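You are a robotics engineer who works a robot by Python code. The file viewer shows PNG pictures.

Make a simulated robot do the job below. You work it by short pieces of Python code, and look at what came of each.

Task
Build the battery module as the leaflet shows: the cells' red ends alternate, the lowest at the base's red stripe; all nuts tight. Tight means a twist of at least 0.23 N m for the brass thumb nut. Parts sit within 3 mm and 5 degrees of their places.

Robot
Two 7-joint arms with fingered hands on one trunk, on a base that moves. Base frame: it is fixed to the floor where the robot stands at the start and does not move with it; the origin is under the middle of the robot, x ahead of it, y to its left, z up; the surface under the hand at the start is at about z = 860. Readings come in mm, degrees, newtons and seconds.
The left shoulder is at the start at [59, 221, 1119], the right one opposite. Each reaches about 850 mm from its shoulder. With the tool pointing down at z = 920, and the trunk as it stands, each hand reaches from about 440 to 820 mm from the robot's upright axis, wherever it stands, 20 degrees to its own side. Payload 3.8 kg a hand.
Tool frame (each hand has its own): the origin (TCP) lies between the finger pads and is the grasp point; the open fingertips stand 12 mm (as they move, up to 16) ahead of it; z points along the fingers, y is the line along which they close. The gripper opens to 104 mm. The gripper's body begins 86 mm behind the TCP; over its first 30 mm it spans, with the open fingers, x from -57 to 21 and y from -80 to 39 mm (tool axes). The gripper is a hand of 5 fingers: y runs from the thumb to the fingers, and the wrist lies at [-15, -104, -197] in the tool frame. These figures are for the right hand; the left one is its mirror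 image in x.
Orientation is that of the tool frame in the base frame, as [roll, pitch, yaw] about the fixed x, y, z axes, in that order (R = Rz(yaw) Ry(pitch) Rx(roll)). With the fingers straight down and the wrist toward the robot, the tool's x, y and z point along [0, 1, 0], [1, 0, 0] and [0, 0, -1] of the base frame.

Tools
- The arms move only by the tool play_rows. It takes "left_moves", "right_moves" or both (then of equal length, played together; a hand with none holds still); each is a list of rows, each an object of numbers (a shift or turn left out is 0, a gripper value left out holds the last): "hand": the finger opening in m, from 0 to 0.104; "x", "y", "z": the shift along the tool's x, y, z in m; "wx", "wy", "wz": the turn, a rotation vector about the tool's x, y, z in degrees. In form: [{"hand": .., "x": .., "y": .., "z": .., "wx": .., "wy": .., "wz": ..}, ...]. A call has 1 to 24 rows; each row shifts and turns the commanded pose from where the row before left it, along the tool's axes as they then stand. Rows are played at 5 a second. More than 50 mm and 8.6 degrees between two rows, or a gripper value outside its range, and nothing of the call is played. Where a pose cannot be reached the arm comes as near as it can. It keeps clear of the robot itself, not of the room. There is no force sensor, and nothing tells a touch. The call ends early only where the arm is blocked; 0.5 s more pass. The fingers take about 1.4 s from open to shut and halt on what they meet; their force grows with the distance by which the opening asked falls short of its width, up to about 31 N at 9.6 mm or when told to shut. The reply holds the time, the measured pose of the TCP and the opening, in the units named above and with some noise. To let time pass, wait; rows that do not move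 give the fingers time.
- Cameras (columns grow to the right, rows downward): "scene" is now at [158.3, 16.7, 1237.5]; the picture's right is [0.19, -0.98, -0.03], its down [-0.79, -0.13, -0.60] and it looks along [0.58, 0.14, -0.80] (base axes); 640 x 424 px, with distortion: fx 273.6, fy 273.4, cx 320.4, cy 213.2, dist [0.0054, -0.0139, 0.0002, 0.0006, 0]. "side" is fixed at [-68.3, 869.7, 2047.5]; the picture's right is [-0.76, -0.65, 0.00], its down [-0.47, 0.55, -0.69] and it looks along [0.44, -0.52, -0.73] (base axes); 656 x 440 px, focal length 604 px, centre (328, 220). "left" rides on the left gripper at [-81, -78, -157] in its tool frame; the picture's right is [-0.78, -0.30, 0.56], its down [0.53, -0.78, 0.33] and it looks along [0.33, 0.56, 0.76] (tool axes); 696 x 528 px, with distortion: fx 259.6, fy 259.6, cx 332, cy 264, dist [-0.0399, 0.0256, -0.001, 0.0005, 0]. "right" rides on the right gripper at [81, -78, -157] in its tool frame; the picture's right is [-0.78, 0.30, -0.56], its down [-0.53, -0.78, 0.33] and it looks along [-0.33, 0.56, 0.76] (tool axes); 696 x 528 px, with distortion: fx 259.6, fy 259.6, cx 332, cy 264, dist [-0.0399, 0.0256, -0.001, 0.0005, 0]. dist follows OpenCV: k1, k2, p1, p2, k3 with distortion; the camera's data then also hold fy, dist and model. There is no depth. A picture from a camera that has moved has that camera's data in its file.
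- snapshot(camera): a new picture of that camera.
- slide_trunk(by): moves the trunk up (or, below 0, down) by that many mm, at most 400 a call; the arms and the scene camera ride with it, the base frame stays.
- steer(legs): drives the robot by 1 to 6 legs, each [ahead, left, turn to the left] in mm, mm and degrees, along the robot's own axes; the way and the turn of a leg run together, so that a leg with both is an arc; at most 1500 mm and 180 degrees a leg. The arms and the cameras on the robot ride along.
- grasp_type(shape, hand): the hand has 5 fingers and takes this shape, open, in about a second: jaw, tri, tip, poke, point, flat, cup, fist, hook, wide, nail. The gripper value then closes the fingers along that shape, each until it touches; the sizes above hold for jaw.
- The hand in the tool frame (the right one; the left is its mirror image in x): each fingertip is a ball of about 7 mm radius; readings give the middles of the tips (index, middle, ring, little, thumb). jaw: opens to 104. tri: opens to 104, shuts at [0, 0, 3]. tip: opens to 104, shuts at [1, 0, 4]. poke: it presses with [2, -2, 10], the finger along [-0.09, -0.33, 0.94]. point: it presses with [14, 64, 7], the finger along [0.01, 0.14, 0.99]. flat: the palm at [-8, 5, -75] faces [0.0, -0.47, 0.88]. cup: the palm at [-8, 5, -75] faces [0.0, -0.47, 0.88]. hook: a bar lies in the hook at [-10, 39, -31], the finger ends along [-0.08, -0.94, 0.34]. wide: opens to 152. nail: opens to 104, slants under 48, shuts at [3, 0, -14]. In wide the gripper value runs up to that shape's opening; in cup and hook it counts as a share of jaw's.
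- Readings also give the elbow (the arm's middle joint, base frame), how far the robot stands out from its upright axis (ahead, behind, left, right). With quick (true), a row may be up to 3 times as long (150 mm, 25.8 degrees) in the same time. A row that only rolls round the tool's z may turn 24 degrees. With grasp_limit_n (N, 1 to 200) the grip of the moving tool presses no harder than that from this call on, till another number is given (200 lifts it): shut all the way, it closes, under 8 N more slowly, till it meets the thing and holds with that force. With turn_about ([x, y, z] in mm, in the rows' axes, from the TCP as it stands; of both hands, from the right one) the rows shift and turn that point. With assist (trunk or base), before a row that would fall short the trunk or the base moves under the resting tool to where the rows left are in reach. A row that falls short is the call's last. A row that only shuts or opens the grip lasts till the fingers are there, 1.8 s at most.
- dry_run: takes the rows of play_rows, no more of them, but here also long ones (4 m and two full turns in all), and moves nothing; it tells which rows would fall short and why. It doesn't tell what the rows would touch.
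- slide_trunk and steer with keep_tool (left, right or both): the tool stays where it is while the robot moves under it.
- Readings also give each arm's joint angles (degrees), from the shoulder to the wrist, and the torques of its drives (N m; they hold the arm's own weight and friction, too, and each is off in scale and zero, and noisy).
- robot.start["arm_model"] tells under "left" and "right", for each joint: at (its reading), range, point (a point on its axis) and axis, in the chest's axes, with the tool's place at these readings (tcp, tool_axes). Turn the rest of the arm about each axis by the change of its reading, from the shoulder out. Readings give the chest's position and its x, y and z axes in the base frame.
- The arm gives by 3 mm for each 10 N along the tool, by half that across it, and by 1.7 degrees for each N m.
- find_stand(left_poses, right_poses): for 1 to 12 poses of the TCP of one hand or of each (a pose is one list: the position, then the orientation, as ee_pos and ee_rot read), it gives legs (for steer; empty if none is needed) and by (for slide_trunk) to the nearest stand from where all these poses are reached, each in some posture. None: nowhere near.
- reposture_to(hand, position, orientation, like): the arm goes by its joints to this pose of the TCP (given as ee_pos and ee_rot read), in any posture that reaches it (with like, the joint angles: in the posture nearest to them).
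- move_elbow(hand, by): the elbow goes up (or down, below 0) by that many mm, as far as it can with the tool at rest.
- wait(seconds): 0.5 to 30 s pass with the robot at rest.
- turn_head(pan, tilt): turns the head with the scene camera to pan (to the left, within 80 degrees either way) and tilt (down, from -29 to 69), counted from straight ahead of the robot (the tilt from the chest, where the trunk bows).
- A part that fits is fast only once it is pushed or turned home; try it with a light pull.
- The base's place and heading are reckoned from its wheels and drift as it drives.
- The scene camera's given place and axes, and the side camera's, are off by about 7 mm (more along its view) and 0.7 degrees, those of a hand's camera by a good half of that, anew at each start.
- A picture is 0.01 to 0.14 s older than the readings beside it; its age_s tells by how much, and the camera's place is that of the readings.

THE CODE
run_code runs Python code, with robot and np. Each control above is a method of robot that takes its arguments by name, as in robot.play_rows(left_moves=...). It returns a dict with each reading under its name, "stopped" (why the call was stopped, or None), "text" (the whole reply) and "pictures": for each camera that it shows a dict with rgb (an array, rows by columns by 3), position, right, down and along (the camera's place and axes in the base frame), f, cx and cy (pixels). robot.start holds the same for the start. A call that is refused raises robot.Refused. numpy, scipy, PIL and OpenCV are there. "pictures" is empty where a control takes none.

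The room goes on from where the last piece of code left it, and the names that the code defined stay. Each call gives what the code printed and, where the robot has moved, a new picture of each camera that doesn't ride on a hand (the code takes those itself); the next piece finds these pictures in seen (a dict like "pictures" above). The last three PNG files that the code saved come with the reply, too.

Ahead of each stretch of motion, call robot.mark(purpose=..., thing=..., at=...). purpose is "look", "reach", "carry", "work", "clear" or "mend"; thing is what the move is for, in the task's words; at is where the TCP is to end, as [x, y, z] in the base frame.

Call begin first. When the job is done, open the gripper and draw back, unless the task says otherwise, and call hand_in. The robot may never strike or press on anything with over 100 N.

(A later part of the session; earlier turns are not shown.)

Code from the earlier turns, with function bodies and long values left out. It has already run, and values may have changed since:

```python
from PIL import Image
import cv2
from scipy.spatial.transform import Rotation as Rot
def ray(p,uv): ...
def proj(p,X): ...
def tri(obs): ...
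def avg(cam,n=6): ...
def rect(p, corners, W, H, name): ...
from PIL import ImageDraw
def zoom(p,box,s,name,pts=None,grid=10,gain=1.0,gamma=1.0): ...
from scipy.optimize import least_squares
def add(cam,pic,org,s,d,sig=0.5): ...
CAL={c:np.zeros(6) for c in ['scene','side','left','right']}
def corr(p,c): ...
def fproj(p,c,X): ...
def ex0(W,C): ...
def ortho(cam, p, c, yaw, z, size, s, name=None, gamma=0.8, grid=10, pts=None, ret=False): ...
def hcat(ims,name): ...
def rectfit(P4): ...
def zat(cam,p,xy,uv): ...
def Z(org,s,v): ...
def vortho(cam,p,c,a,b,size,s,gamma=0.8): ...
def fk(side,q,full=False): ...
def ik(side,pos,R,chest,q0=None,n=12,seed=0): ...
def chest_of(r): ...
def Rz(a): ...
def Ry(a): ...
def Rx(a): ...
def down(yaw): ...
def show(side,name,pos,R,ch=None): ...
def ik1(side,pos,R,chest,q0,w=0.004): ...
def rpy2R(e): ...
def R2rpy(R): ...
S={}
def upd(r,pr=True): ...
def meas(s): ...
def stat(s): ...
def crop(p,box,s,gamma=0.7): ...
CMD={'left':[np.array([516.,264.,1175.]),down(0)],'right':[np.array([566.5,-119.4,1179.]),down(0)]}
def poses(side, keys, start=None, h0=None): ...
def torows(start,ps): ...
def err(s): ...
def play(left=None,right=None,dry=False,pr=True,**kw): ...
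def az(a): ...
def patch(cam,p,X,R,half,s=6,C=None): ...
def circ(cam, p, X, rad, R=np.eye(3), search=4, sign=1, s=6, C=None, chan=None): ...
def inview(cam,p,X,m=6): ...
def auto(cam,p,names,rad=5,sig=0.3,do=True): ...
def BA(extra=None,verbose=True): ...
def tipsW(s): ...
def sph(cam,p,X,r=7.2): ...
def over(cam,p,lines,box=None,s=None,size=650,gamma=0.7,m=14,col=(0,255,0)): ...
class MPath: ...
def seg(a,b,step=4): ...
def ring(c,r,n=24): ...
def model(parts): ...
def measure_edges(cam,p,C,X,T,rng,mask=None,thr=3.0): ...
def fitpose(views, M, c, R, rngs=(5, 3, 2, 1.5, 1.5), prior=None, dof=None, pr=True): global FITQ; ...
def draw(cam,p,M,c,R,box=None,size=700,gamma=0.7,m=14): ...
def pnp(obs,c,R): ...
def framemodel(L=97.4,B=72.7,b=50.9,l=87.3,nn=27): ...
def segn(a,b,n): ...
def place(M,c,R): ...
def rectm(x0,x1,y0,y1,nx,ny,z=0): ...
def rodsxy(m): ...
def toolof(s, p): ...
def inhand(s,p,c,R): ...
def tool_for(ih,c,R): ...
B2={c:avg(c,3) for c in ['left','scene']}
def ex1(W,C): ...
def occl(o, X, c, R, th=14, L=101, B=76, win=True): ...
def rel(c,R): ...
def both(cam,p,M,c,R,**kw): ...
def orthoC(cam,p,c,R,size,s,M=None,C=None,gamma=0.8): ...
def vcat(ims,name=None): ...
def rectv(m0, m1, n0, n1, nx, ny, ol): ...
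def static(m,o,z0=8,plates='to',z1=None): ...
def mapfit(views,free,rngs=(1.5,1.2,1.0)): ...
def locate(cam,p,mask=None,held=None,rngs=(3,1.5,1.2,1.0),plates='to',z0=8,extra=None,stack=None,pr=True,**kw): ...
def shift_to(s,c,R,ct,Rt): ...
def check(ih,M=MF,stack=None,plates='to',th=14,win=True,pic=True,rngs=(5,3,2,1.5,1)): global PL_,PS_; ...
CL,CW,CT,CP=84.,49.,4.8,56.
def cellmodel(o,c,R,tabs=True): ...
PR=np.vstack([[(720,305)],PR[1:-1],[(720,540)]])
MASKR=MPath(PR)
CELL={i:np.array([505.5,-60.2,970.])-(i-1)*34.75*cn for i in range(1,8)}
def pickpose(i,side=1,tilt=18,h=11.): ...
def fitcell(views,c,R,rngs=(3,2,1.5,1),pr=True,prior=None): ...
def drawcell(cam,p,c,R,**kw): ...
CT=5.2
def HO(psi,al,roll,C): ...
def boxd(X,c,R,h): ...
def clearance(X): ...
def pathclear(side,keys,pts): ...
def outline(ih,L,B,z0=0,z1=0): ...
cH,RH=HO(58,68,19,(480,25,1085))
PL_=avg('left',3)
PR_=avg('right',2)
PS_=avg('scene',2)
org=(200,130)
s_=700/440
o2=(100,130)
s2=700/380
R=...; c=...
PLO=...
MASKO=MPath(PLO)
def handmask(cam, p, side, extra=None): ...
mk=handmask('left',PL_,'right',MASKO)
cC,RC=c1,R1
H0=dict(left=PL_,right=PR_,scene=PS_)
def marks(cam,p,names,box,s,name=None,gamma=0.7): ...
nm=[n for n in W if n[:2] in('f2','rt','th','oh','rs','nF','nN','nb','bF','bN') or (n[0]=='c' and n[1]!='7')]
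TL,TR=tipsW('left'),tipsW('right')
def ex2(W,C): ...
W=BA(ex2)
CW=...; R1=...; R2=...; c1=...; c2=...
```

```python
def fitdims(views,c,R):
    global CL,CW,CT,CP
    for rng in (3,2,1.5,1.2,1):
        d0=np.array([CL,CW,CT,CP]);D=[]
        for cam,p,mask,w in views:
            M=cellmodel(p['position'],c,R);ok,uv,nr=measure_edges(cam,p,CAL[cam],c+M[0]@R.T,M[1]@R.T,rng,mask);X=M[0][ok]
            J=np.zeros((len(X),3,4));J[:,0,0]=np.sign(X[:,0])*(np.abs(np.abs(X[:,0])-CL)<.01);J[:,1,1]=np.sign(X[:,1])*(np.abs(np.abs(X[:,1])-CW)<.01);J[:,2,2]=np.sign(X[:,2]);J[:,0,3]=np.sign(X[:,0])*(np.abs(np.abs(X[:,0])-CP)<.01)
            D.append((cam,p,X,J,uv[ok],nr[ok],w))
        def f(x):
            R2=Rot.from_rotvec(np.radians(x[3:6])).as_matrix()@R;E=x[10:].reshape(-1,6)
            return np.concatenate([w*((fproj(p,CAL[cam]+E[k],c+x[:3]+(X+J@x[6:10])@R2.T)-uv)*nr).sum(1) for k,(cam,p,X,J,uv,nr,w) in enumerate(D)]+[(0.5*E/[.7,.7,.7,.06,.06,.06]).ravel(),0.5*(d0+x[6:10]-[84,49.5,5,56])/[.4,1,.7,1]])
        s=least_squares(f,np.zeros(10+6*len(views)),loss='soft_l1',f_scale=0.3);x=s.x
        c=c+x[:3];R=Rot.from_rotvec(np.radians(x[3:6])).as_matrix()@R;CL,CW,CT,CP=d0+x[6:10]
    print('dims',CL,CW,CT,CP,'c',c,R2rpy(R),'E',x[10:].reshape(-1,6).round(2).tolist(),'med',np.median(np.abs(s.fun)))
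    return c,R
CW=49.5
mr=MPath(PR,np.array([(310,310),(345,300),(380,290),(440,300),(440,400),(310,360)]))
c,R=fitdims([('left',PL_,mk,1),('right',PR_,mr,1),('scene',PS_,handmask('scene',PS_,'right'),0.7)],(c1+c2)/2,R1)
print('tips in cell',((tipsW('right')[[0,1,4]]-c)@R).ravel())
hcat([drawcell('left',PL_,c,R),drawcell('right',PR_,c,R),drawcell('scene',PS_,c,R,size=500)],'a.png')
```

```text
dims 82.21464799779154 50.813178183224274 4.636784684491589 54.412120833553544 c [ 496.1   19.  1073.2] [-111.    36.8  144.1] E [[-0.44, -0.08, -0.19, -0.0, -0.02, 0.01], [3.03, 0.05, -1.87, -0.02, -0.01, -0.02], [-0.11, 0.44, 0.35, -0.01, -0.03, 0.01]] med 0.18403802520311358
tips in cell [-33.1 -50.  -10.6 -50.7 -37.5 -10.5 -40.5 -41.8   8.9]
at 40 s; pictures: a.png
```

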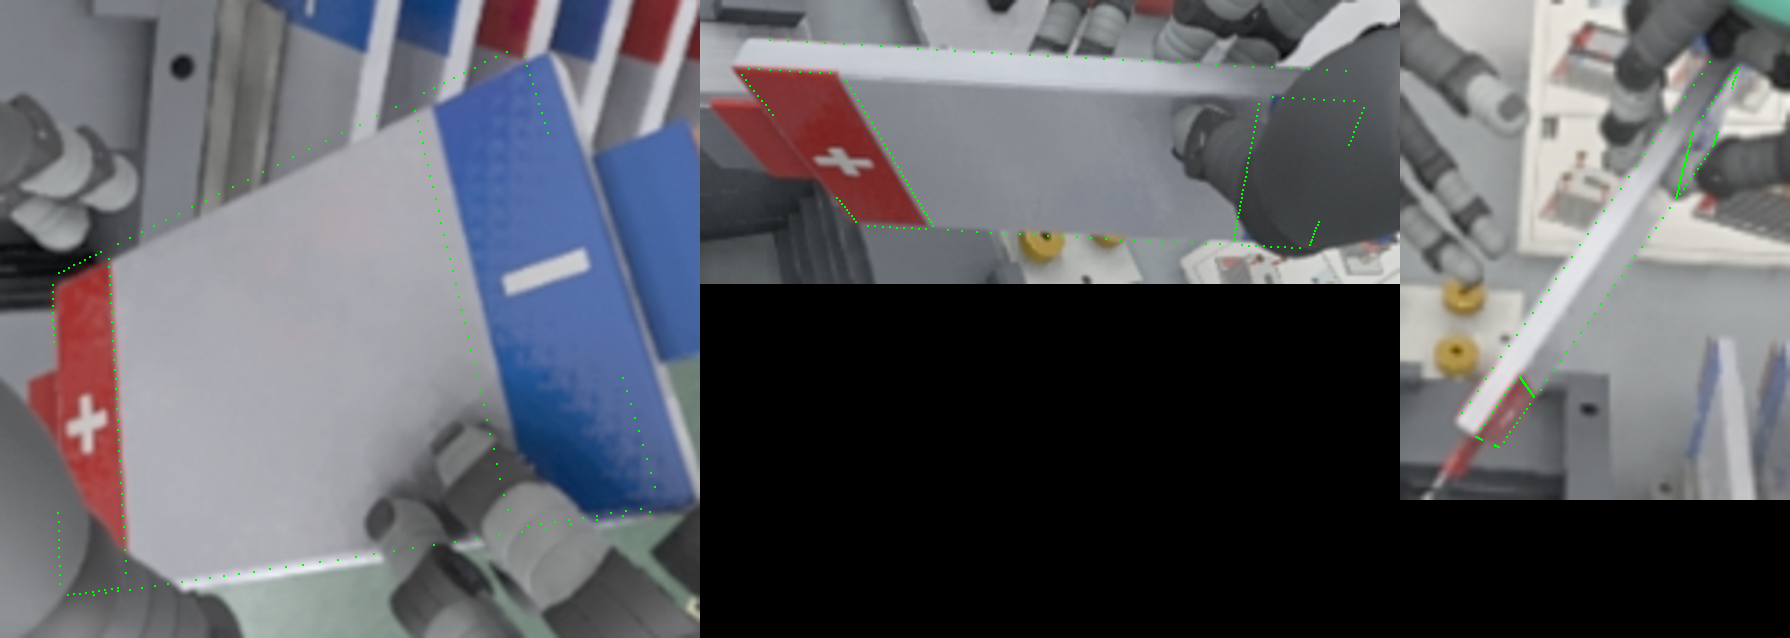

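```python
CL,CW,CT,CP=84.,49.5,5.,56.
c1,R1=fitcell([('left',PL_,mk,1)],cC,RC);c2,R2=fitcell([('right',PR_,mr,1)],c2,R2)
def fitdims2(views,c,R,sig=[1,1,.7,1]):
    d0=np.array([CL,CW,CT,CP]);D=[]
    for cam,p,mask,w,ci,Ri in views:
        M=cellmodel(p['position'],ci,Ri);ok,uv,nr=measure_edges(cam,p,CAL[cam],ci+M[0]@Ri.T,M[1]@Ri.T,1.2,mask);X=M[0][ok]
        J=np.zeros((len(X),3,4));J[:,0,0]=np.sign(X[:,0])*(np.abs(np.abs(X[:,0])-CL)<.01);J[:,1,1]=np.sign(X[:,1])*(np.abs(np.abs(X[:,1])-CW)<.01);J[:,2,2]=np.sign(X[:,2]);J[:,0,3]=np.sign(X[:,0])*(np.abs(np.abs(X[:,0])-CP)<.01)
        D.append((cam,p,X,J,uv[ok],nr[ok],w))
    def f(x):
        R2=Rot.from_rotvec(np.radians(x[3:6])).as_matrix()@R;E=x[10:].reshape(-1,6)
        return np.concatenate([w*((fproj(p,CAL[cam]+E[k],c+x[:3]+(X+J@x[6:10])@R2.T)-uv)*nr).sum(1) for k,(cam,p,X,J,uv,nr,w) in enumerate(D)]+[(0.5*E/[.7,.7,.7,.06,.06,.06]).ravel(),0.5*(x[6:10])/sig])
    s=least_squares(f,np.zeros(10+6*len(views)),method='lm');x=s.x
    c=c+x[:3];R=Rot.from_rotvec(np.radians(x[3:6])).as_matrix()@R
    print('dims',(d0+x[6:10]).round(2).tolist(),'c',c,R2rpy(R),'E',x[10:].reshape(-1,6).round(2).tolist(),'rms',np.sqrt((s.fun**2).mean()))
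    return c,R,d0+x[6:10]
c,R,d=fitdims2([('left',PL_,mk,1,c1,R1),('right',PR_,mr,1,c2,R2)],c1,R1,sig=[3,3,1,3])
CL,CW,CT,CP=d
print('tips in cell',((tipsW('right')[[0,1,4]]-c)@R).ravel())
hcat([drawcell('left',PL_,c,R),drawcell('right',PR_,c,R),drawcell('scene',PS_,c,R,size=500)],'a.png')
```

```text
fit [(122, 0.14)] c [496.07, 17.74, 1077.58] rpy [-110.68, 36.32, 144.04]
fit [(110, 0.15)] c [497.66, 22.65, 1069.4] rpy [-110.71, 37.46, 143.04]
dims [84.57, 49.61, 4.76, 56.24] c [ 495.8   18.5 1075.4] [-111.    36.6  143.9] E [[-1.18, -0.28, 1.26, 0.08, -0.04, 0.07], [1.56, -0.48, -0.64, 0.01, -0.04, 0.03]] rms 0.4497460262635597
tips in cell [-31.6 -48.2 -10.5 -49.3 -35.7 -10.6 -39.1 -39.9   8.9]
at 40 s; pictures: a.png
```

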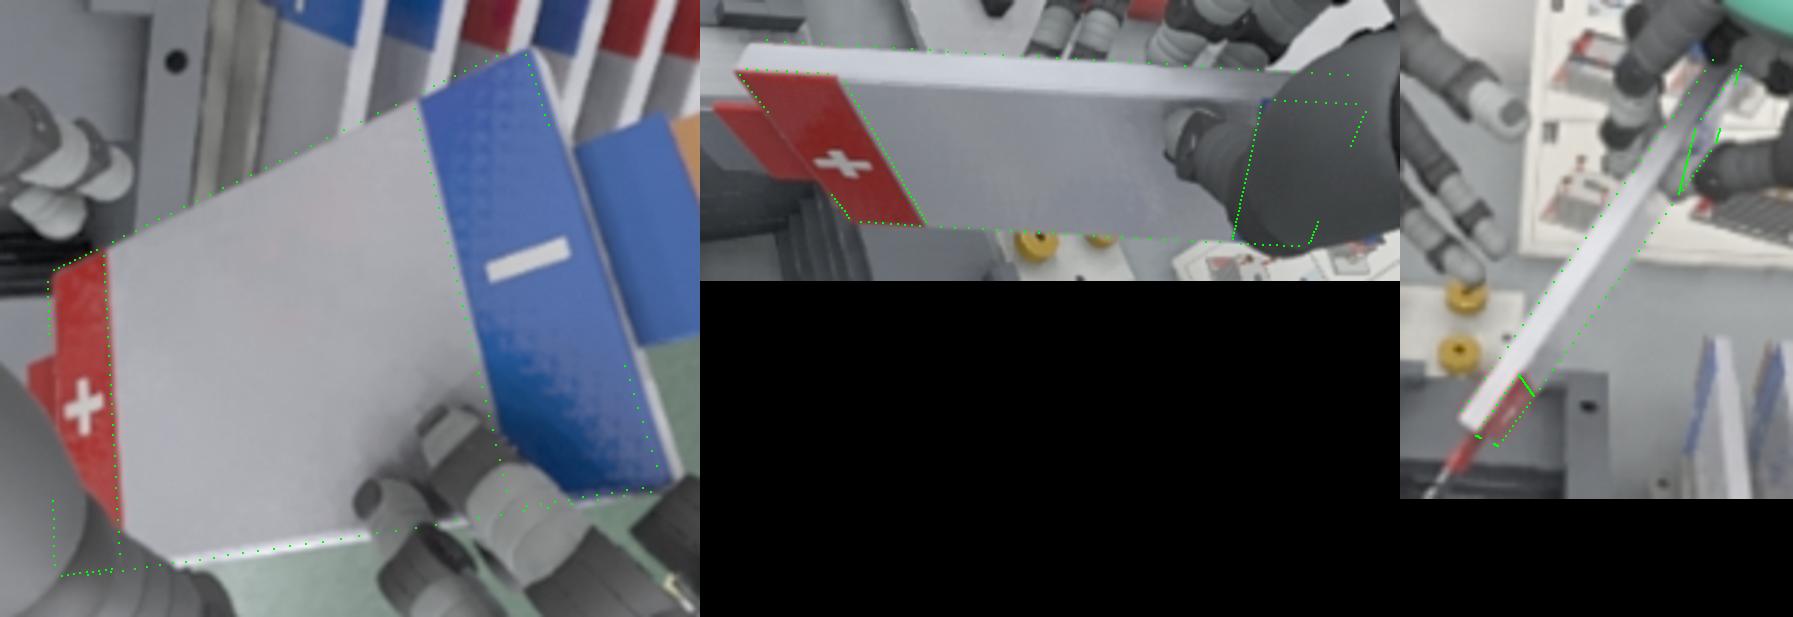

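```python
CL,CW,CT,CP=84.2,49.6,4.8,56.1
cC,RC=fitcell([('left',PL_,mk,1)],c1,R1)
ihL=inhand('left',PL_,cC,RC);print(ihL[0])
GOAL=np.array([1.0,-1.0,4.0])
def servo(s,ih,goal):
    # commanded pose that brings the (fixed) thing to goal in the tool frame, square to it
    p,R=CMD[s];c,Rt=p+R@ih[0],R@ih[1];return c-Rt@goal,Rt
p,R=servo('left',ihL,GOAL+[0,0,15])
robot.mark(purpose='reach',thing='cell',at=(p+R@[0,0,15]).round().tolist())
play([dict(p=p,R=R,n=5)]);stat('left');stat('right')
PL_=avg('left',3);PS_=avg('scene',2);PR_=avg('right',2)
tp,tR=toolof('left',PL_);mk=handmask('left',PL_,'right',MASKO)
cC,RC=fitcell([('left',PL_,mk,1)],tp+tR@(GOAL+[0,0,15]),tR,rngs=(6,4,2,1.5,1));ihL=inhand('left',PL_,cC,RC);print(ihL[0],np.degrees(Rot.from_matrix(ihL[1]).as_rotvec()))
print('tips in cell',((tipsW('right')[[0,1,4]]-cC)@RC).ravel())
TL=tp+np.array(S['left_fingertips'])@tR.T
hcat([drawcell('left',PL_,cC,RC),over('left',PL_,[sph('left',PL_,x) for x in TL[[0,1,4]]],size=700),crop(PS_,(290,100,420,240),4.5)],'a.png')
```

```text
fit [(121, 0.14)] c [495.99, 17.78, 1077.4] rpy [-110.65, 36.33, 144.07]
[-14.   11.3  50.2]
left t 41.1 n 5 at [504.5, 34.0, 1085.2] err [ 0.5 -0.   0.8] [0.12, -0.04, -0.03] w 101.8 q [52.7, 35.2, -38.8, 91.2, 89.9, -78.7, 81.1]
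left [504.5, 34.0, 1085.2] [-110.7, 36.2, 144.1] w 101.8 q [52.7, 35.2, -38.8, 91.2, 89.9, -78.7, 81.1] tq [14.87, 2.46, 5.7, 5.67, 0.32, 0.53, -0.07] tips [[-9.2, 58.1, 3.0], [9.3, 59.3, 3.7], [24.9, -7.0, -55.6], [37.7, -7.9, -62.7], [0.1, -59.4, 2.5]]
right [492.2, 1.2, 1131.4] [147.9, 1.1, 148.4] w 7.2 q [90.1, 55.0, -87.6, 116.0, 80.7, -22.0, 7.3] tq [14.18, -0.53, 11.67, -1.29, 0.02, 2.14, 0.07] tips [[13.9, 8.0, 2.9], [-9.8, 8.3, 2.0], [-24.7, -4.7, -66.5], [-37.4, -4.8, -69.4], [2.1, -10.2, 2.4]]
fit [(50, 0.24)] c [493.84, 11.53, 1075.79] rpy [-122.8, 32.36, 135.69]
[ 2.5  0.1 26. ] [-7.4  8.  -0.3]
tips in cell [-22.7 -46.7 -25.9 -42.9 -34.5 -24.  -30.6 -40.3  -6.8]
at 41 s; pictures: scene, side, a.png
```

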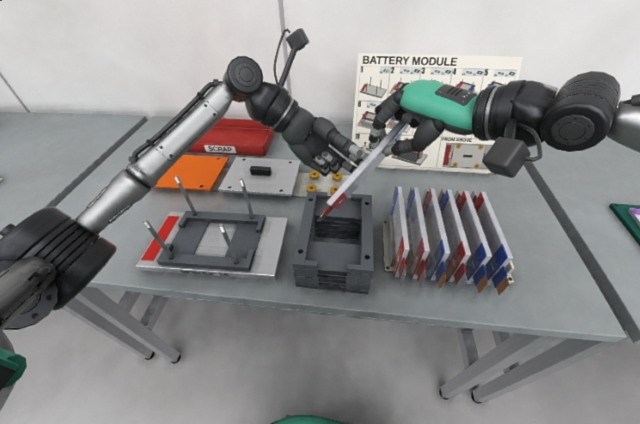

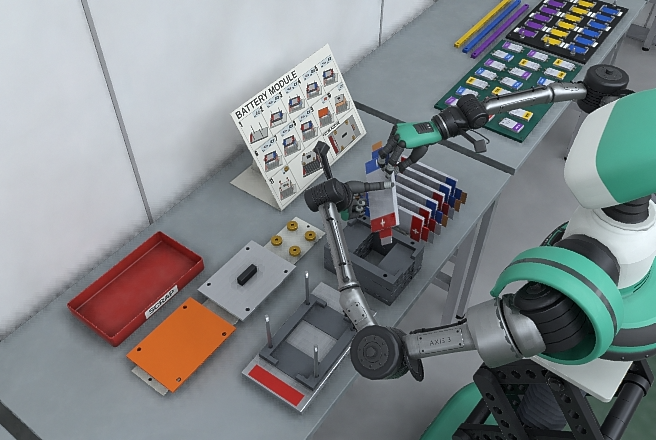

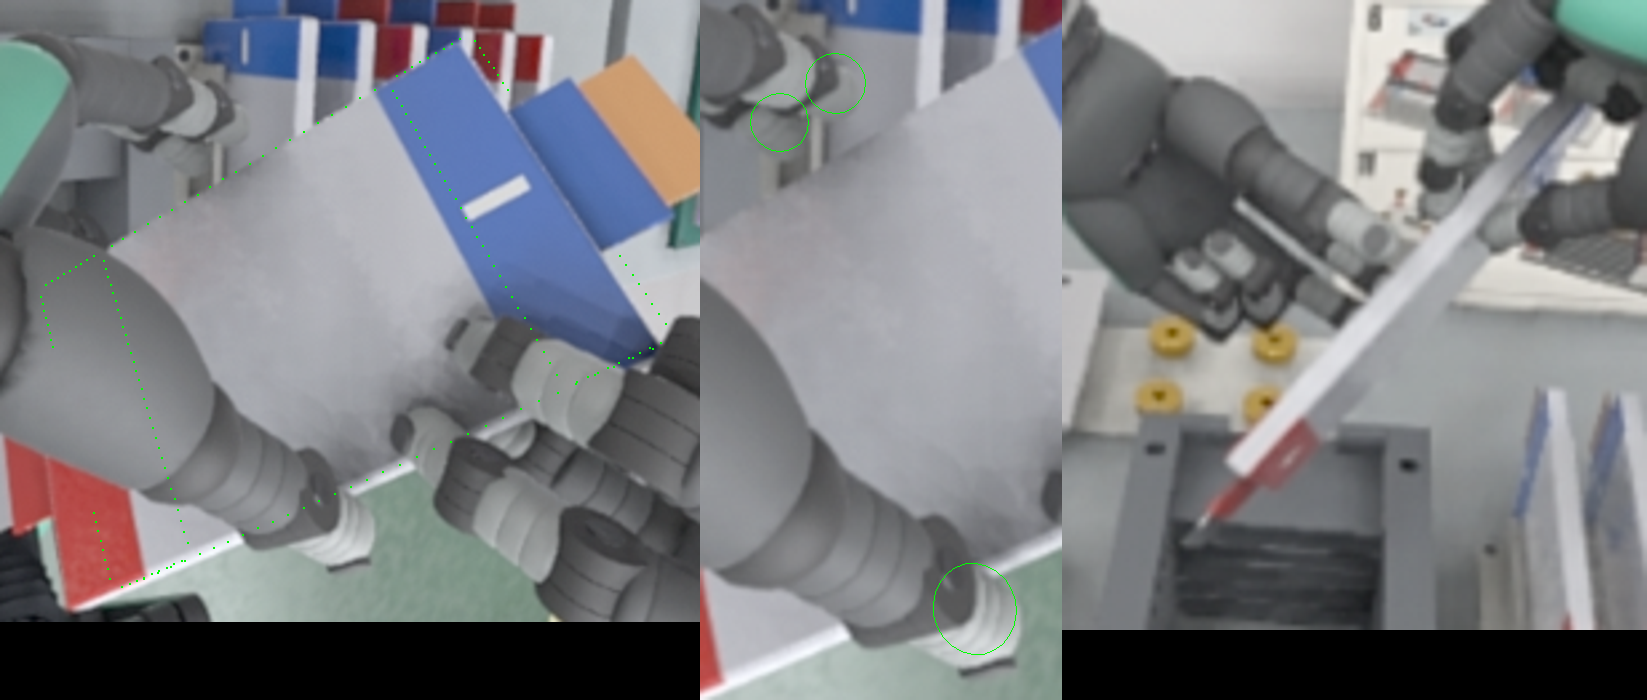

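```python
def classes(p):
    if 'cls' not in p:
        a=p['rgb'].astype(np.float32);r_,g_,b_=a[...,0],a[...,1],a[...,2];s=a.sum(2)+30
        red=np.clip(((r_-np.maximum(g_,b_))/s-0.06)/0.06,0,1)*np.clip((0.05-(g_-b_)/s)/0.03,0,1);blue=np.clip(((b_-np.maximum(r_,g_))/s-0.05)/0.05,0,1)
        grey=np.clip((0.045-(a.max(2)-a.min(2))/s)/0.02,0,1)*np.clip((a.mean(2)-80)/25,0,1)*np.clip((b_-g_+4)/4,0,1)
        p['cls']=cv2.GaussianBlur(np.dstack([red,blue,grey]).astype(np.float32),(0,0),1.0)
    return p['cls']
def cellsamples():
    P_=[];K=[];Zs=[]
    for sx,k in((1,0),(-1,1)):
        for x in(CP+2,CP+8,CL-8,CL-2):
            for y in(-47.5,-38,-26,-14,14,26,38,47.5): P_.append([sx*x,y]);K.append(k);Zs.append(1)
        for x in(90,97):
            for y in(-20,-10,0,10,20): P_.append([sx*x,y]);K.append(k);Zs.append(0.3)
        for x in(CP-2,CP-10,20):
            for y in(-47.5,-38,-26,-14,0,14,26,38,47.5): P_.append([sx*x,y]);K.append(2);Zs.append(1)
    return np.array(P_),np.array(K),np.array(Zs)
def cellsearch(views,c,R,redplus=True,pivot=None,st=4,sr=(8,8,8),it=14,n=300,seed=0):
    P_,K,Zs=cellsamples()
    if not redplus: K=np.where(K<2,1-K,K)
    pv=np.zeros(3) if pivot is None else np.array(pivot,float);rng=np.random.default_rng(seed)
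    mu=np.zeros(6);sg0=np.r_[[st]*3,sr];cov=np.diag(sg0**2.)
    def pose(x):
        R2=R@Rot.from_rotvec(np.radians(x[3:])).as_matrix();return c+R@(pv+x[:3])-R2@pv,R2
    for i in range(it):
        xs=rng.multivariate_normal(mu,cov,n);xs[0]=mu;Ps=[pose(x) for x in xs];sc=-0.004*((xs/sg0)**2).sum(1)
        for cam,p,mask,w in views:
            cl=classes(p);h,wd=cl.shape[:2];sgn=np.sign(((p['position']-c)@R)[2]);X=np.c_[P_,Zs*CT*sgn]
            uv=fproj(p,CAL[cam],np.vstack([a+X@B.T for a,B in Ps]));bad=(uv[:,0]<0)|(uv[:,0]>wd-1)|(uv[:,1]<0)|(uv[:,1]>h-1)
            if mask is not None: bad|=mask.contains_points(uv)
            v=cl[np.clip(np.round(uv[:,1]),0,h-1).astype(int),np.clip(np.round(uv[:,0]),0,wd-1).astype(int),np.tile(K,n)]
            sc+=w*np.where(bad,0.6,v).reshape(n,-1).mean(1)
        b=np.argsort(-sc)[:n//8];el=xs[b];d=el-mu;cov=0.3*cov+0.7*(d.T@d/len(d))*0.8+1e-3*np.eye(6);mu=el.mean(0)
    print('search score',sc.max().round(3),mu.round(1));return pose(mu)
c,R=cellsearch([('left',PL_,mk,1),('right',PR_,mr,0.5)],tp+tR@(GOAL+[0,0,15]),tR,pivot=[-39,-40,0],st=3)
cC,RC=fitcell([('left',PL_,mk,1)],c,R,rngs=(4,2,1.5,1));ihL=inhand('left',PL_,cC,RC);print(ihL[0],np.degrees(Rot.from_matrix(ihL[1]).as_rotvec()))
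print('tips in cell',((tipsW('right')[[0,1,4]]-cC)@RC).ravel())
hcat([drawcell('left',PL_,cC,RC),drawcell('right',PR_,cC,RC),drawcell('scene',PS_,cC,RC,size=500)],'a.png')
```

```text
search score 1.136 [ 6.4 -2.3  2.6 -1.4  6.5 -0.2]
fit [(91, 0.15)] c [492.82, 22.59, 1078.96] rpy [-115.19, 33.25, 136.28]
[ 6.5 -3.4 15.8] [-0.1  7.2 -0.2]
tips in cell [-28.7 -45.9  -9.8 -48.9 -33.4  -9.2 -36.3 -37.1   8.5]
at 41 s; pictures: a.png
```

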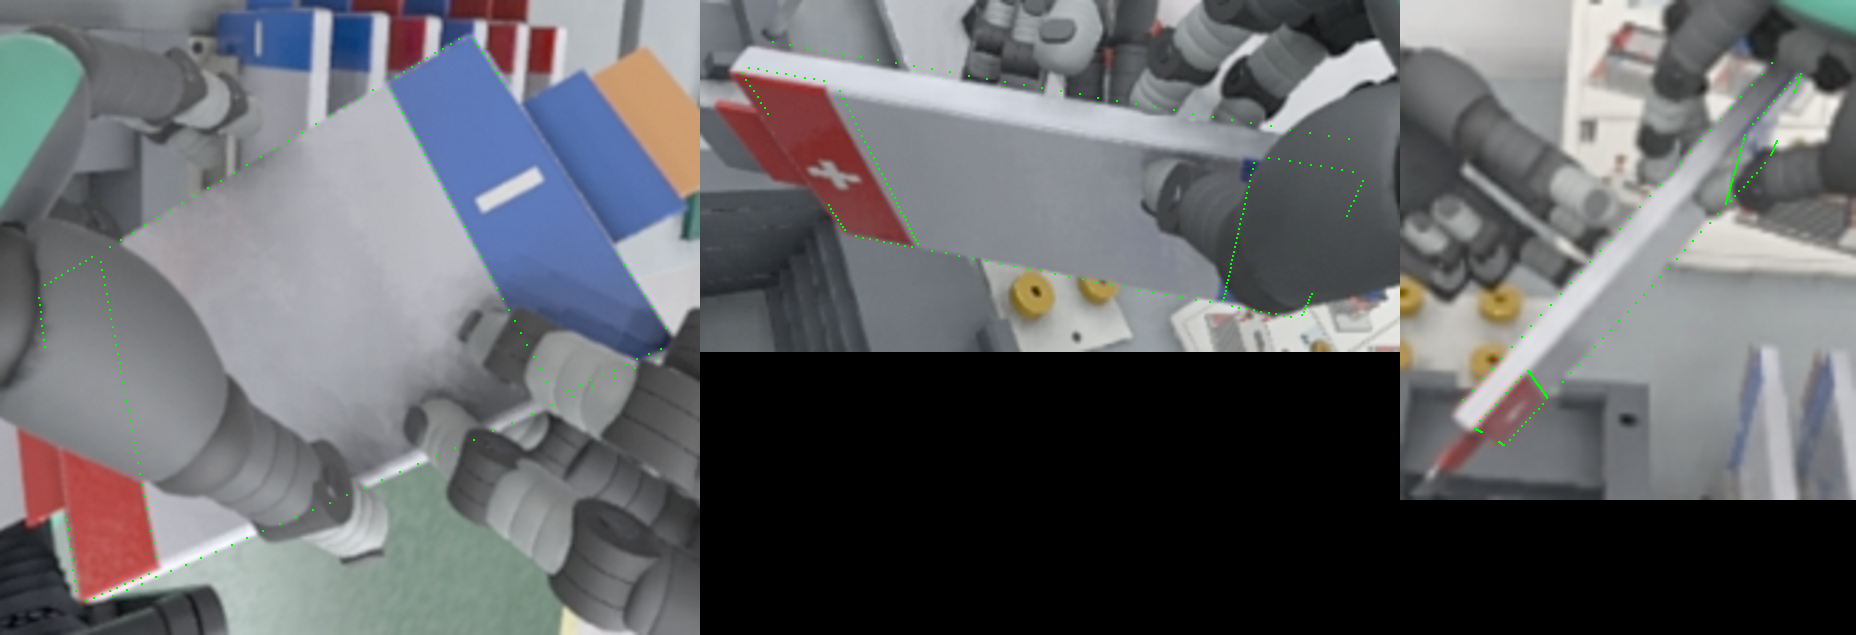

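```python
FP=np.array([0,58.7,3.3])  # mid of the two finger tips, tool frame
def cellposes(ih,u=-1.0,depth=3.8):
    # hand poses round the cell, from its measured place in the hand
    p,R=CMD['left'];c,Rt=p+R@ih[0],R@ih[1]
    def at(gap,th):
        Rh=Rt@Rx(th);return c+Rt@[u,50+7.2+gap,-4.6+depth]-Rh@FP,Rh
    return at
def lookcell(guess,redplus,search=True,pivot=(-39,-40,0),held=True,st=3,sr=(6,8,6),pic=True,other=True):
    global PL_,PS_,PR_,mk,cC,RC
    PL_=avg('left',2);PS_=avg('scene',1);PR_=avg('right',1)
    tp,tR=toolof('left',PL_);mk=handmask('left',PL_,'right',MASKO) if held else MASKO
    c,R=guess(tp,tR) if callable(guess) else guess
    if search: c,R=cellsearch([('left',PL_,mk,1)]+([('right',PR_,mr,0.5)] if held and other else []),c,R,redplus,pivot=pivot,st=st,sr=sr)
    cC,RC=fitcell([('left',PL_,mk,1)],c,R,rngs=(4,2,1.5,1));ih=inhand('left',PL_,cC,RC);print('cell in hand',ih[0],np.degrees(Rot.from_matrix(ih[1]).as_rotvec()))
    print('left tips in cell',((np.array(S['left_fingertips'])[[0,1,4]]-ih[0])@ih[1]).ravel())
    if held: print('right tips in cell',((tipsW('right')[[0,1,4]]-cC)@RC).ravel())
    if pic: hcat([drawcell('left',PL_,cC,RC,size=640),drawcell('right',PR_,cC,RC,size=640) if held else Image.new('RGB',(1,1)),drawcell('scene',PS_,cC,RC,size=460,m=25)],'a.png')
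    return ih
at=cellposes(ihL);p1,R1=at(4,7);p2,R2=at(-0.3,7)
robot.mark(purpose='reach',thing='cell',at=p2.round().tolist())
play([dict(p=p1,R=R1,n=3),dict(p=p2,n=2)]);stat('left');stat('right')
ihL=lookcell((cC,RC),True)
```

```text
left t 42.6 n 5 at [496.6, 32.9, 1082.8] err [-0.   0.9 -1.2] [0.08, -0.03, -0.12] w 101.8 q [56.9, 30.8, -40.3, 82.0, 94.5, -87.0, 72.9]
left [496.6, 32.9, 1082.8] [-108.3, 33.2, 136.1] w 101.8 q [56.9, 30.8, -40.3, 82.0, 94.5, -87.0, 72.9] tq [16.99, 1.44, 5.48, 5.86, 0.61, 0.34, -0.12] tips [[-9.2, 58.1, 3.0], [9.0, 59.9, 4.0], [24.9, -7.0, -55.6], [37.7, -7.9, -62.7], [0.1, -59.4, 2.5]]
right [492.0, 1.4, 1131.6] [147.9, 1.0, 148.4] w 8.8 q [90.2, 55.0, -87.6, 116.1, 80.8, -22.0, 7.3] tq [14.03, -0.12, 11.78, -1.91, 0.0, 2.01, -0.05] tips [[7.2, 11.2, 3.5], [-14.0, 7.2, 0.4], [-24.7, -4.7, -66.5], [-37.4, -4.8, -69.4], [3.4, -9.8, 2.1]]
search score 1.151 [ 3.7 -0.7 -0.2  9.3 11.6  2.2]
fit [(86, 0.12)] c [493.25, 25.12, 1078.3] rpy [-112.27, 30.38, 122.47]
cell in hand [-0.4  1.8  9.6] [ 3.2 11.9  1.4]
left tips in cell [ -5.6  55.9 -11.2  12.1  57.5  -6.6   0.2 -61.5  -3.5]
right tips in cell [-35.2 -43.7 -10.6 -54.  -32.7 -11.2 -40.2 -36.    8.7]
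at 43 s; pictures: scene, side, a.png
```

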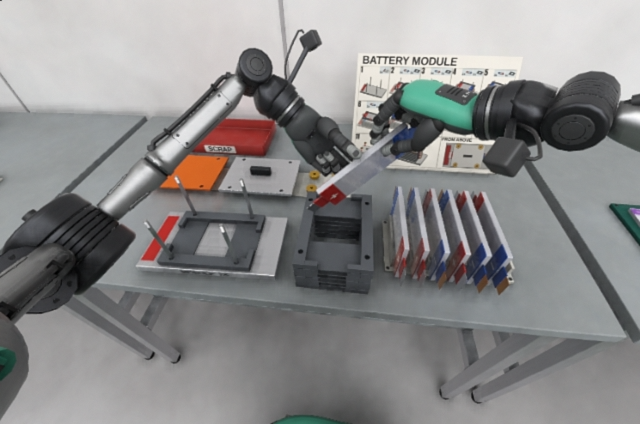

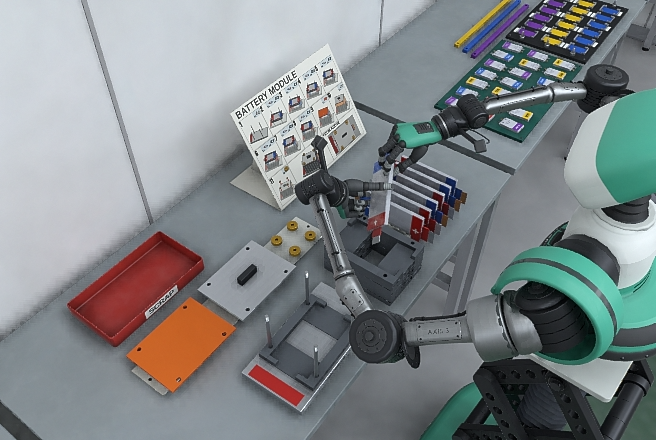

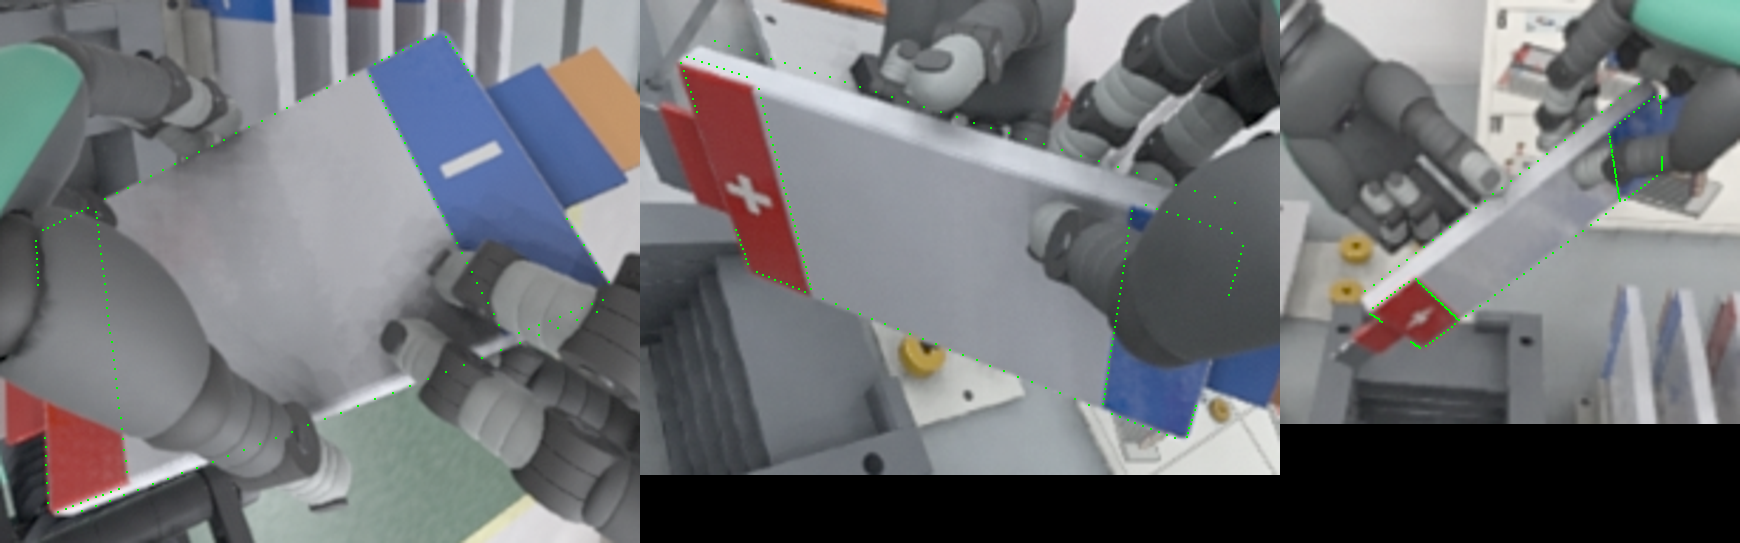

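```python
robot.mark(purpose='mend',thing='cell',at=CMD['right'][0].round().tolist())
play(right=[dict(n=1)],grasp_limit_n=14)
print(S['t'],S['right_gripper_width'],np.array(S['right_fingertips'])[[0,1,4]].ravel())
ihL=lookcell((cC,RC),True,pic=False)
for k in range(2):
    upd(robot.wait(seconds=0.5),False);print(S['t'],S['right_gripper_width'],np.array(S['right_fingertips'])[[0,1,4]].ravel())
    ihL=lookcell((cC,RC),True)
```

```text
right t 43.3 n 1 at [492.2, 1.0, 1131.5] err [ 1.5  1.4 -1.2] [0.05, 0.08, -0.07] w 8.9 q [90.2, 55.0, -87.6, 116.1, 80.8, -22.1, 7.3]
43.3 8.9 [  8.    7.6   2.6  -8.3  12.4   4.2  -6.2 -10.4   0.8]
search score 1.094 [ -1.5   2.4   1.6 -14.6 -32.    0.1]
fit [(80, 0.33)] c [490.58, 14.51, 1076.08] rpy [-103.35, 39.74, 159.25]
cell in hand [-3.5  3.7 20.1] [ -8.8 -19.6   1.1]
left tips in cell [ -9.5  58.4  -6.8   9.1  55.7 -11.2  -5.6 -59.6 -27.3]
right tips in cell [-36.4 -43.4  -7.4 -50.4 -33.6  -6.8 -39.9 -35.1  13.8]
43.8 9.6 [  7.6   7.7   2.7  -7.8  11.7   4.   -5.8 -11.4   2.2]
search score 1.189 [ 2.6  0.6  2.2  1.3 -1.6  2.6]
fit [(83, 0.2)] c [491.82, 11.88, 1074.05] rpy [-101.1, 41.92, 158.84]
cell in hand [-4.6  6.7 21.8] [ -6.8 -19.5   3.7]
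left tips in cell [ -5.   53.3 -10.7  11.4  52.  -15.8  -7.7 -63.3 -27. ]
right tips in cell [-38.2 -44.2  -8.1 -50.9 -34.6  -7.4 -39.5 -34.1  12.8]
44.3 8.7 [  8.9   9.4   3.5  -8.   10.    2.4  -3.4 -12.4   2.5]
search score 1.166 [2.8 0.1 1.5 2.7 9.2 0.8]
fit [(73, 0.17)] c [492.65, 17.11, 1074.52] rpy [-105.47, 40.39, 145.25]
cell in hand [-2.4  6.  17.1] [-2.7 -9.   4.7]
left tips in cell [ -3.2  52.9 -10.6  13.8  51.1 -12.5  -5.6 -64.6 -17.9]
right tips in cell [-37.5 -44.6  -8.2 -51.3 -35.   -6.4 -40.9 -33.3  13.9]
at 44 s; pictures: scene, side, a.png
```

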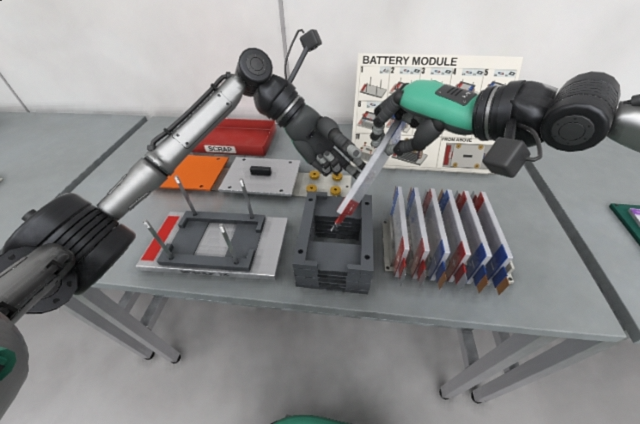

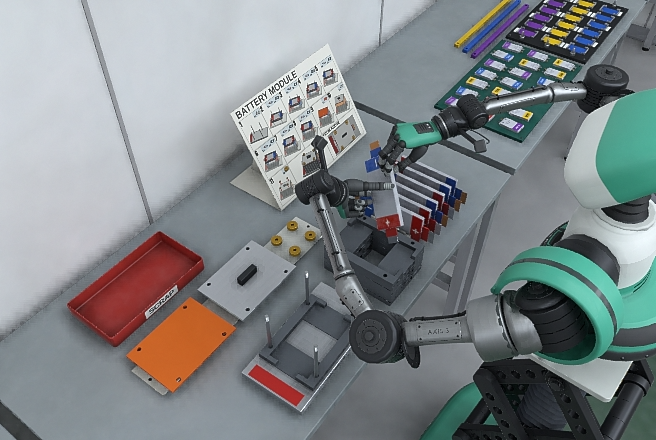

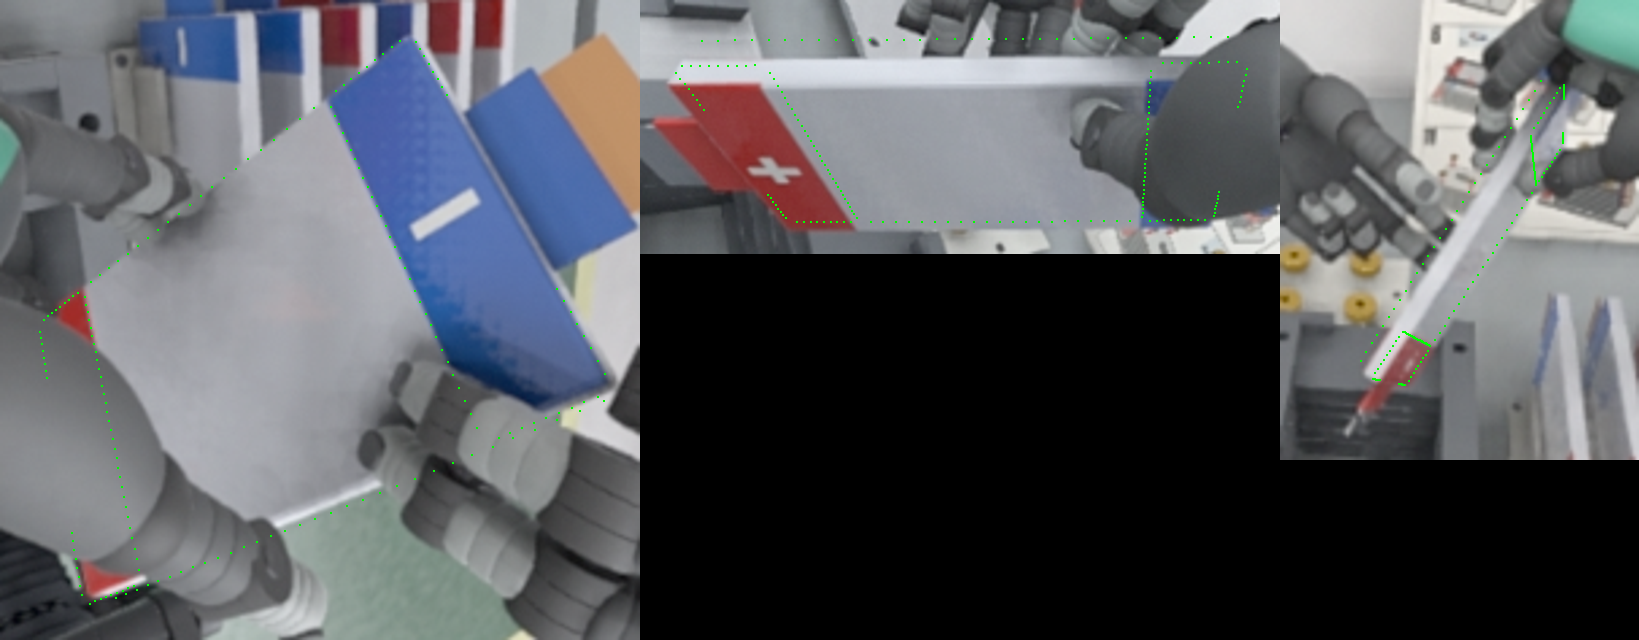

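```python
import io,contextlib
def quiet(f,*a,**k):
    with contextlib.redirect_stdout(io.StringIO()): return f(*a,**k)
for k in range(4):
    upd(robot.wait(seconds=0.5),False)
    ihL=quiet(lookcell,(cC,RC),True,sr=(8,12,5))
    print(S['t'],S['right_gripper_width'],np.array(S['right_fingertips'])[[0,1,4]].ravel(),'cell',ihL[0],np.degrees(Rot.from_matrix(ihL[1]).as_rotvec()),FITQ,PL_['age_s'],'L tips',((np.array(S['left_fingertips'])[[0,1,4]]-ihL[0])@ihL[1]).ravel())
```

```text
44.8 8.5 [  8.9   9.4   3.5  -8.   10.    2.4  -1.3 -12.1   2.4] cell [-1.9  6.2 15.7] [-0.1 -5.5  4.6] [(76, 0.19)] 0.041 L tips [ -3.6  51.2 -12.2  14.   50.3 -12.6  -4.7 -65.6 -13.7]
45.3 8.2 [  9.2   9.1   4.2  -8.    8.9   2.9  -1.1 -11.9   2.2] cell [-1.3  6.8 14.7] [ 2.5 -1.3  4.8] [(80, 0.18)] 0.02 L tips [ -3.2  50.1 -13.8  14.4  49.2 -12.9  -4.6 -66.6  -9.8]
45.8 8.2 [  9.1   9.4   3.7  -8.    8.9   2.9   0.2 -11.8   2.7] cell [-0.7  7.3 16.1] [2.  1.5 5.2] [(82, 0.18)] 0.032 L tips [ -2.7  49.7 -15.1  14.7  48.6 -13.3  -5.1 -67.  -11.8]
46.3 8.2 [  9.1   9.4   3.7  -8.    8.9   2.9   0.2 -11.8   2.7] cell [-0.6  7.3 16.2] [1.9 1.5 5.3] [(81, 0.17)] 0.044 L tips [ -2.7  49.7 -15.1  14.8  48.6 -13.3  -5.3 -67.1 -12.1]
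at 46 s; pictures: scene, side, a.png
```

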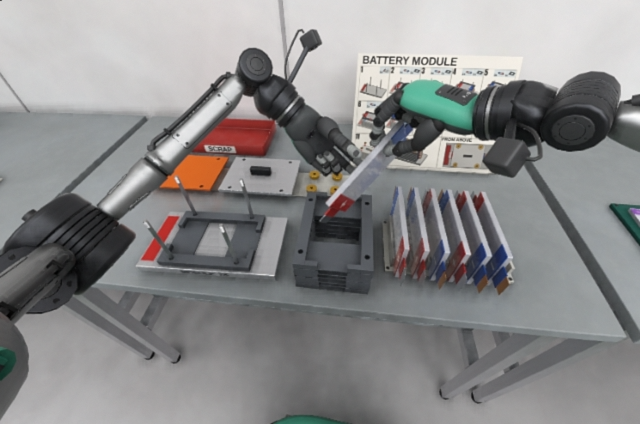

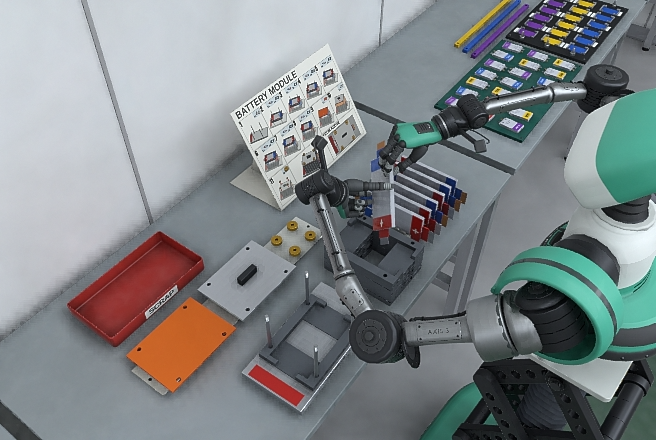

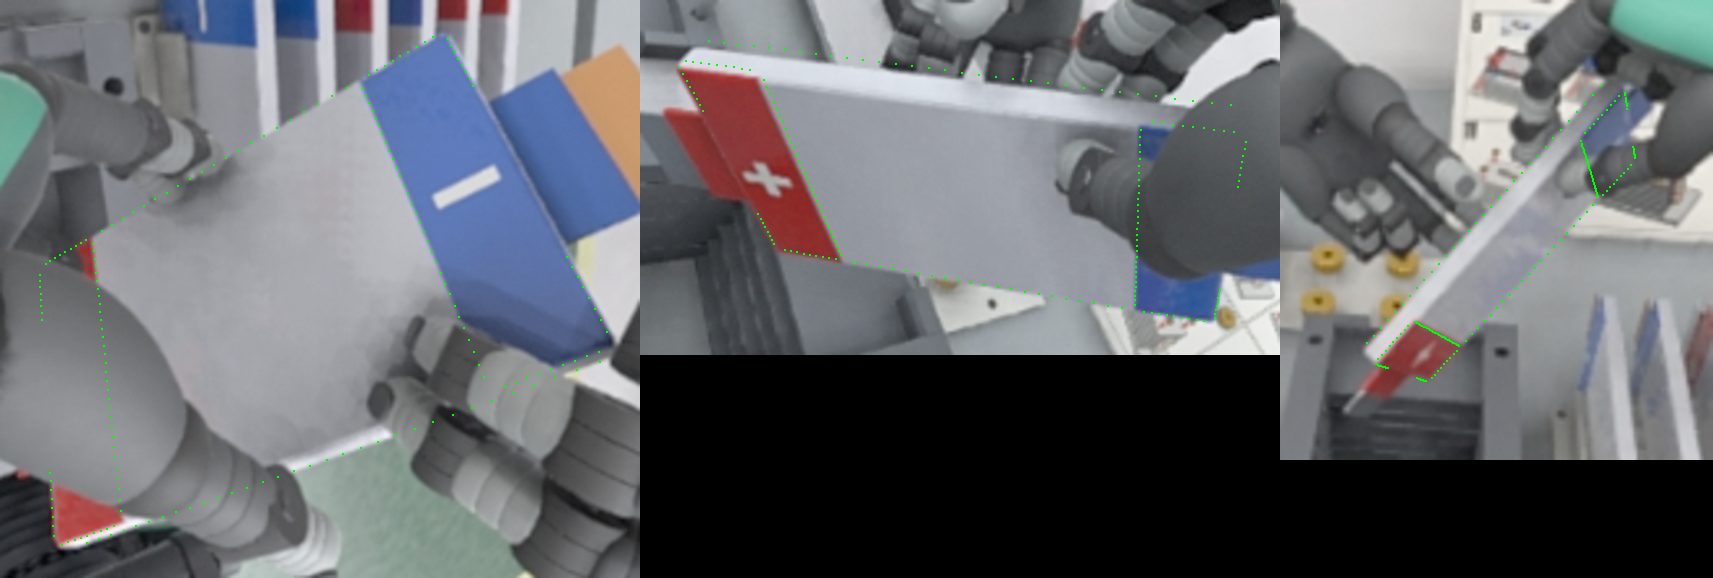

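```python
at=cellposes(ihL);p1,R1=at(4,7);p2,R2=at(0.2,7)
pa=p1-(CMD['left'][1]@ihL[1])@[0,0,11]
robot.mark(purpose='reach',thing='cell',at=p2.round().tolist())
play([dict(p=pa,R=R1,n=2),dict(p=p1,n=2),dict(p=p2,n=2)]);stat('left');stat('right')
ihL=lookcell((cC,RC),True,sr=(4,5,3),st=2)
hcat([drawcell('left',PL_,cC,RC,size=640),crop(PR_,(200,200,420,380),3),crop(PS_,(310,110,410,210),5)],'b.png')
```

```text
left t 48.0 n 6 at [498.8, 26.0, 1077.2] err [-0.5  0.1 -0.8] [0.11, 0.05, 0.02] w 103.5 q [57.5, 25.4, -39.3, 71.1, 99.5, -90.3, 60.6]
left [498.8, 26.0, 1077.2] [-101.6, 37.7, 132.4] w 103.5 q [57.5, 25.4, -39.3, 71.1, 99.5, -90.3, 60.6] tq [17.37, 1.75, 5.17, 7.18, 0.97, 0.23, -0.1] tips [[-8.6, 59.4, 3.0], [9.5, 58.1, 3.9], [24.9, -7.0, -55.6], [37.7, -7.9, -62.7], [0.0, -59.5, 2.0]]
right [491.7, 0.2, 1133.7] [147.9, 1.2, 148.1] w 6.8 q [90.2, 55.0, -87.5, 116.2, 80.7, -22.0, 7.4] tq [13.81, 0.4, 11.25, -1.56, -0.03, 1.89, 0.0] tips [[9.0, 10.3, 3.9], [-9.1, 9.3, 2.1], [-24.7, -4.7, -66.5], [-37.4, -4.8, -69.4], [1.9, -12.1, 2.6]]
search score 1.181 [ 0.5 -0.7 -0.5  2.   5.   0.1]
fit [(89, 0.09)] c [493.59, 20.64, 1073.92] rpy [-107.98, 36.34, 127.23]
cell in hand [ 2.4 -0.1  8.9] [-3.3  4.4 -0.3]
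left tips in cell [-10.9  59.7  -3.3   7.1  58.4  -1.1  -1.4 -59.  -10.4]
right tips in cell [-38.9 -47.9  -8.2 -53.8 -37.6  -9.8 -43.7 -36.8  12. ]
at 48 s; pictures: scene, side, a.png, b.png
```

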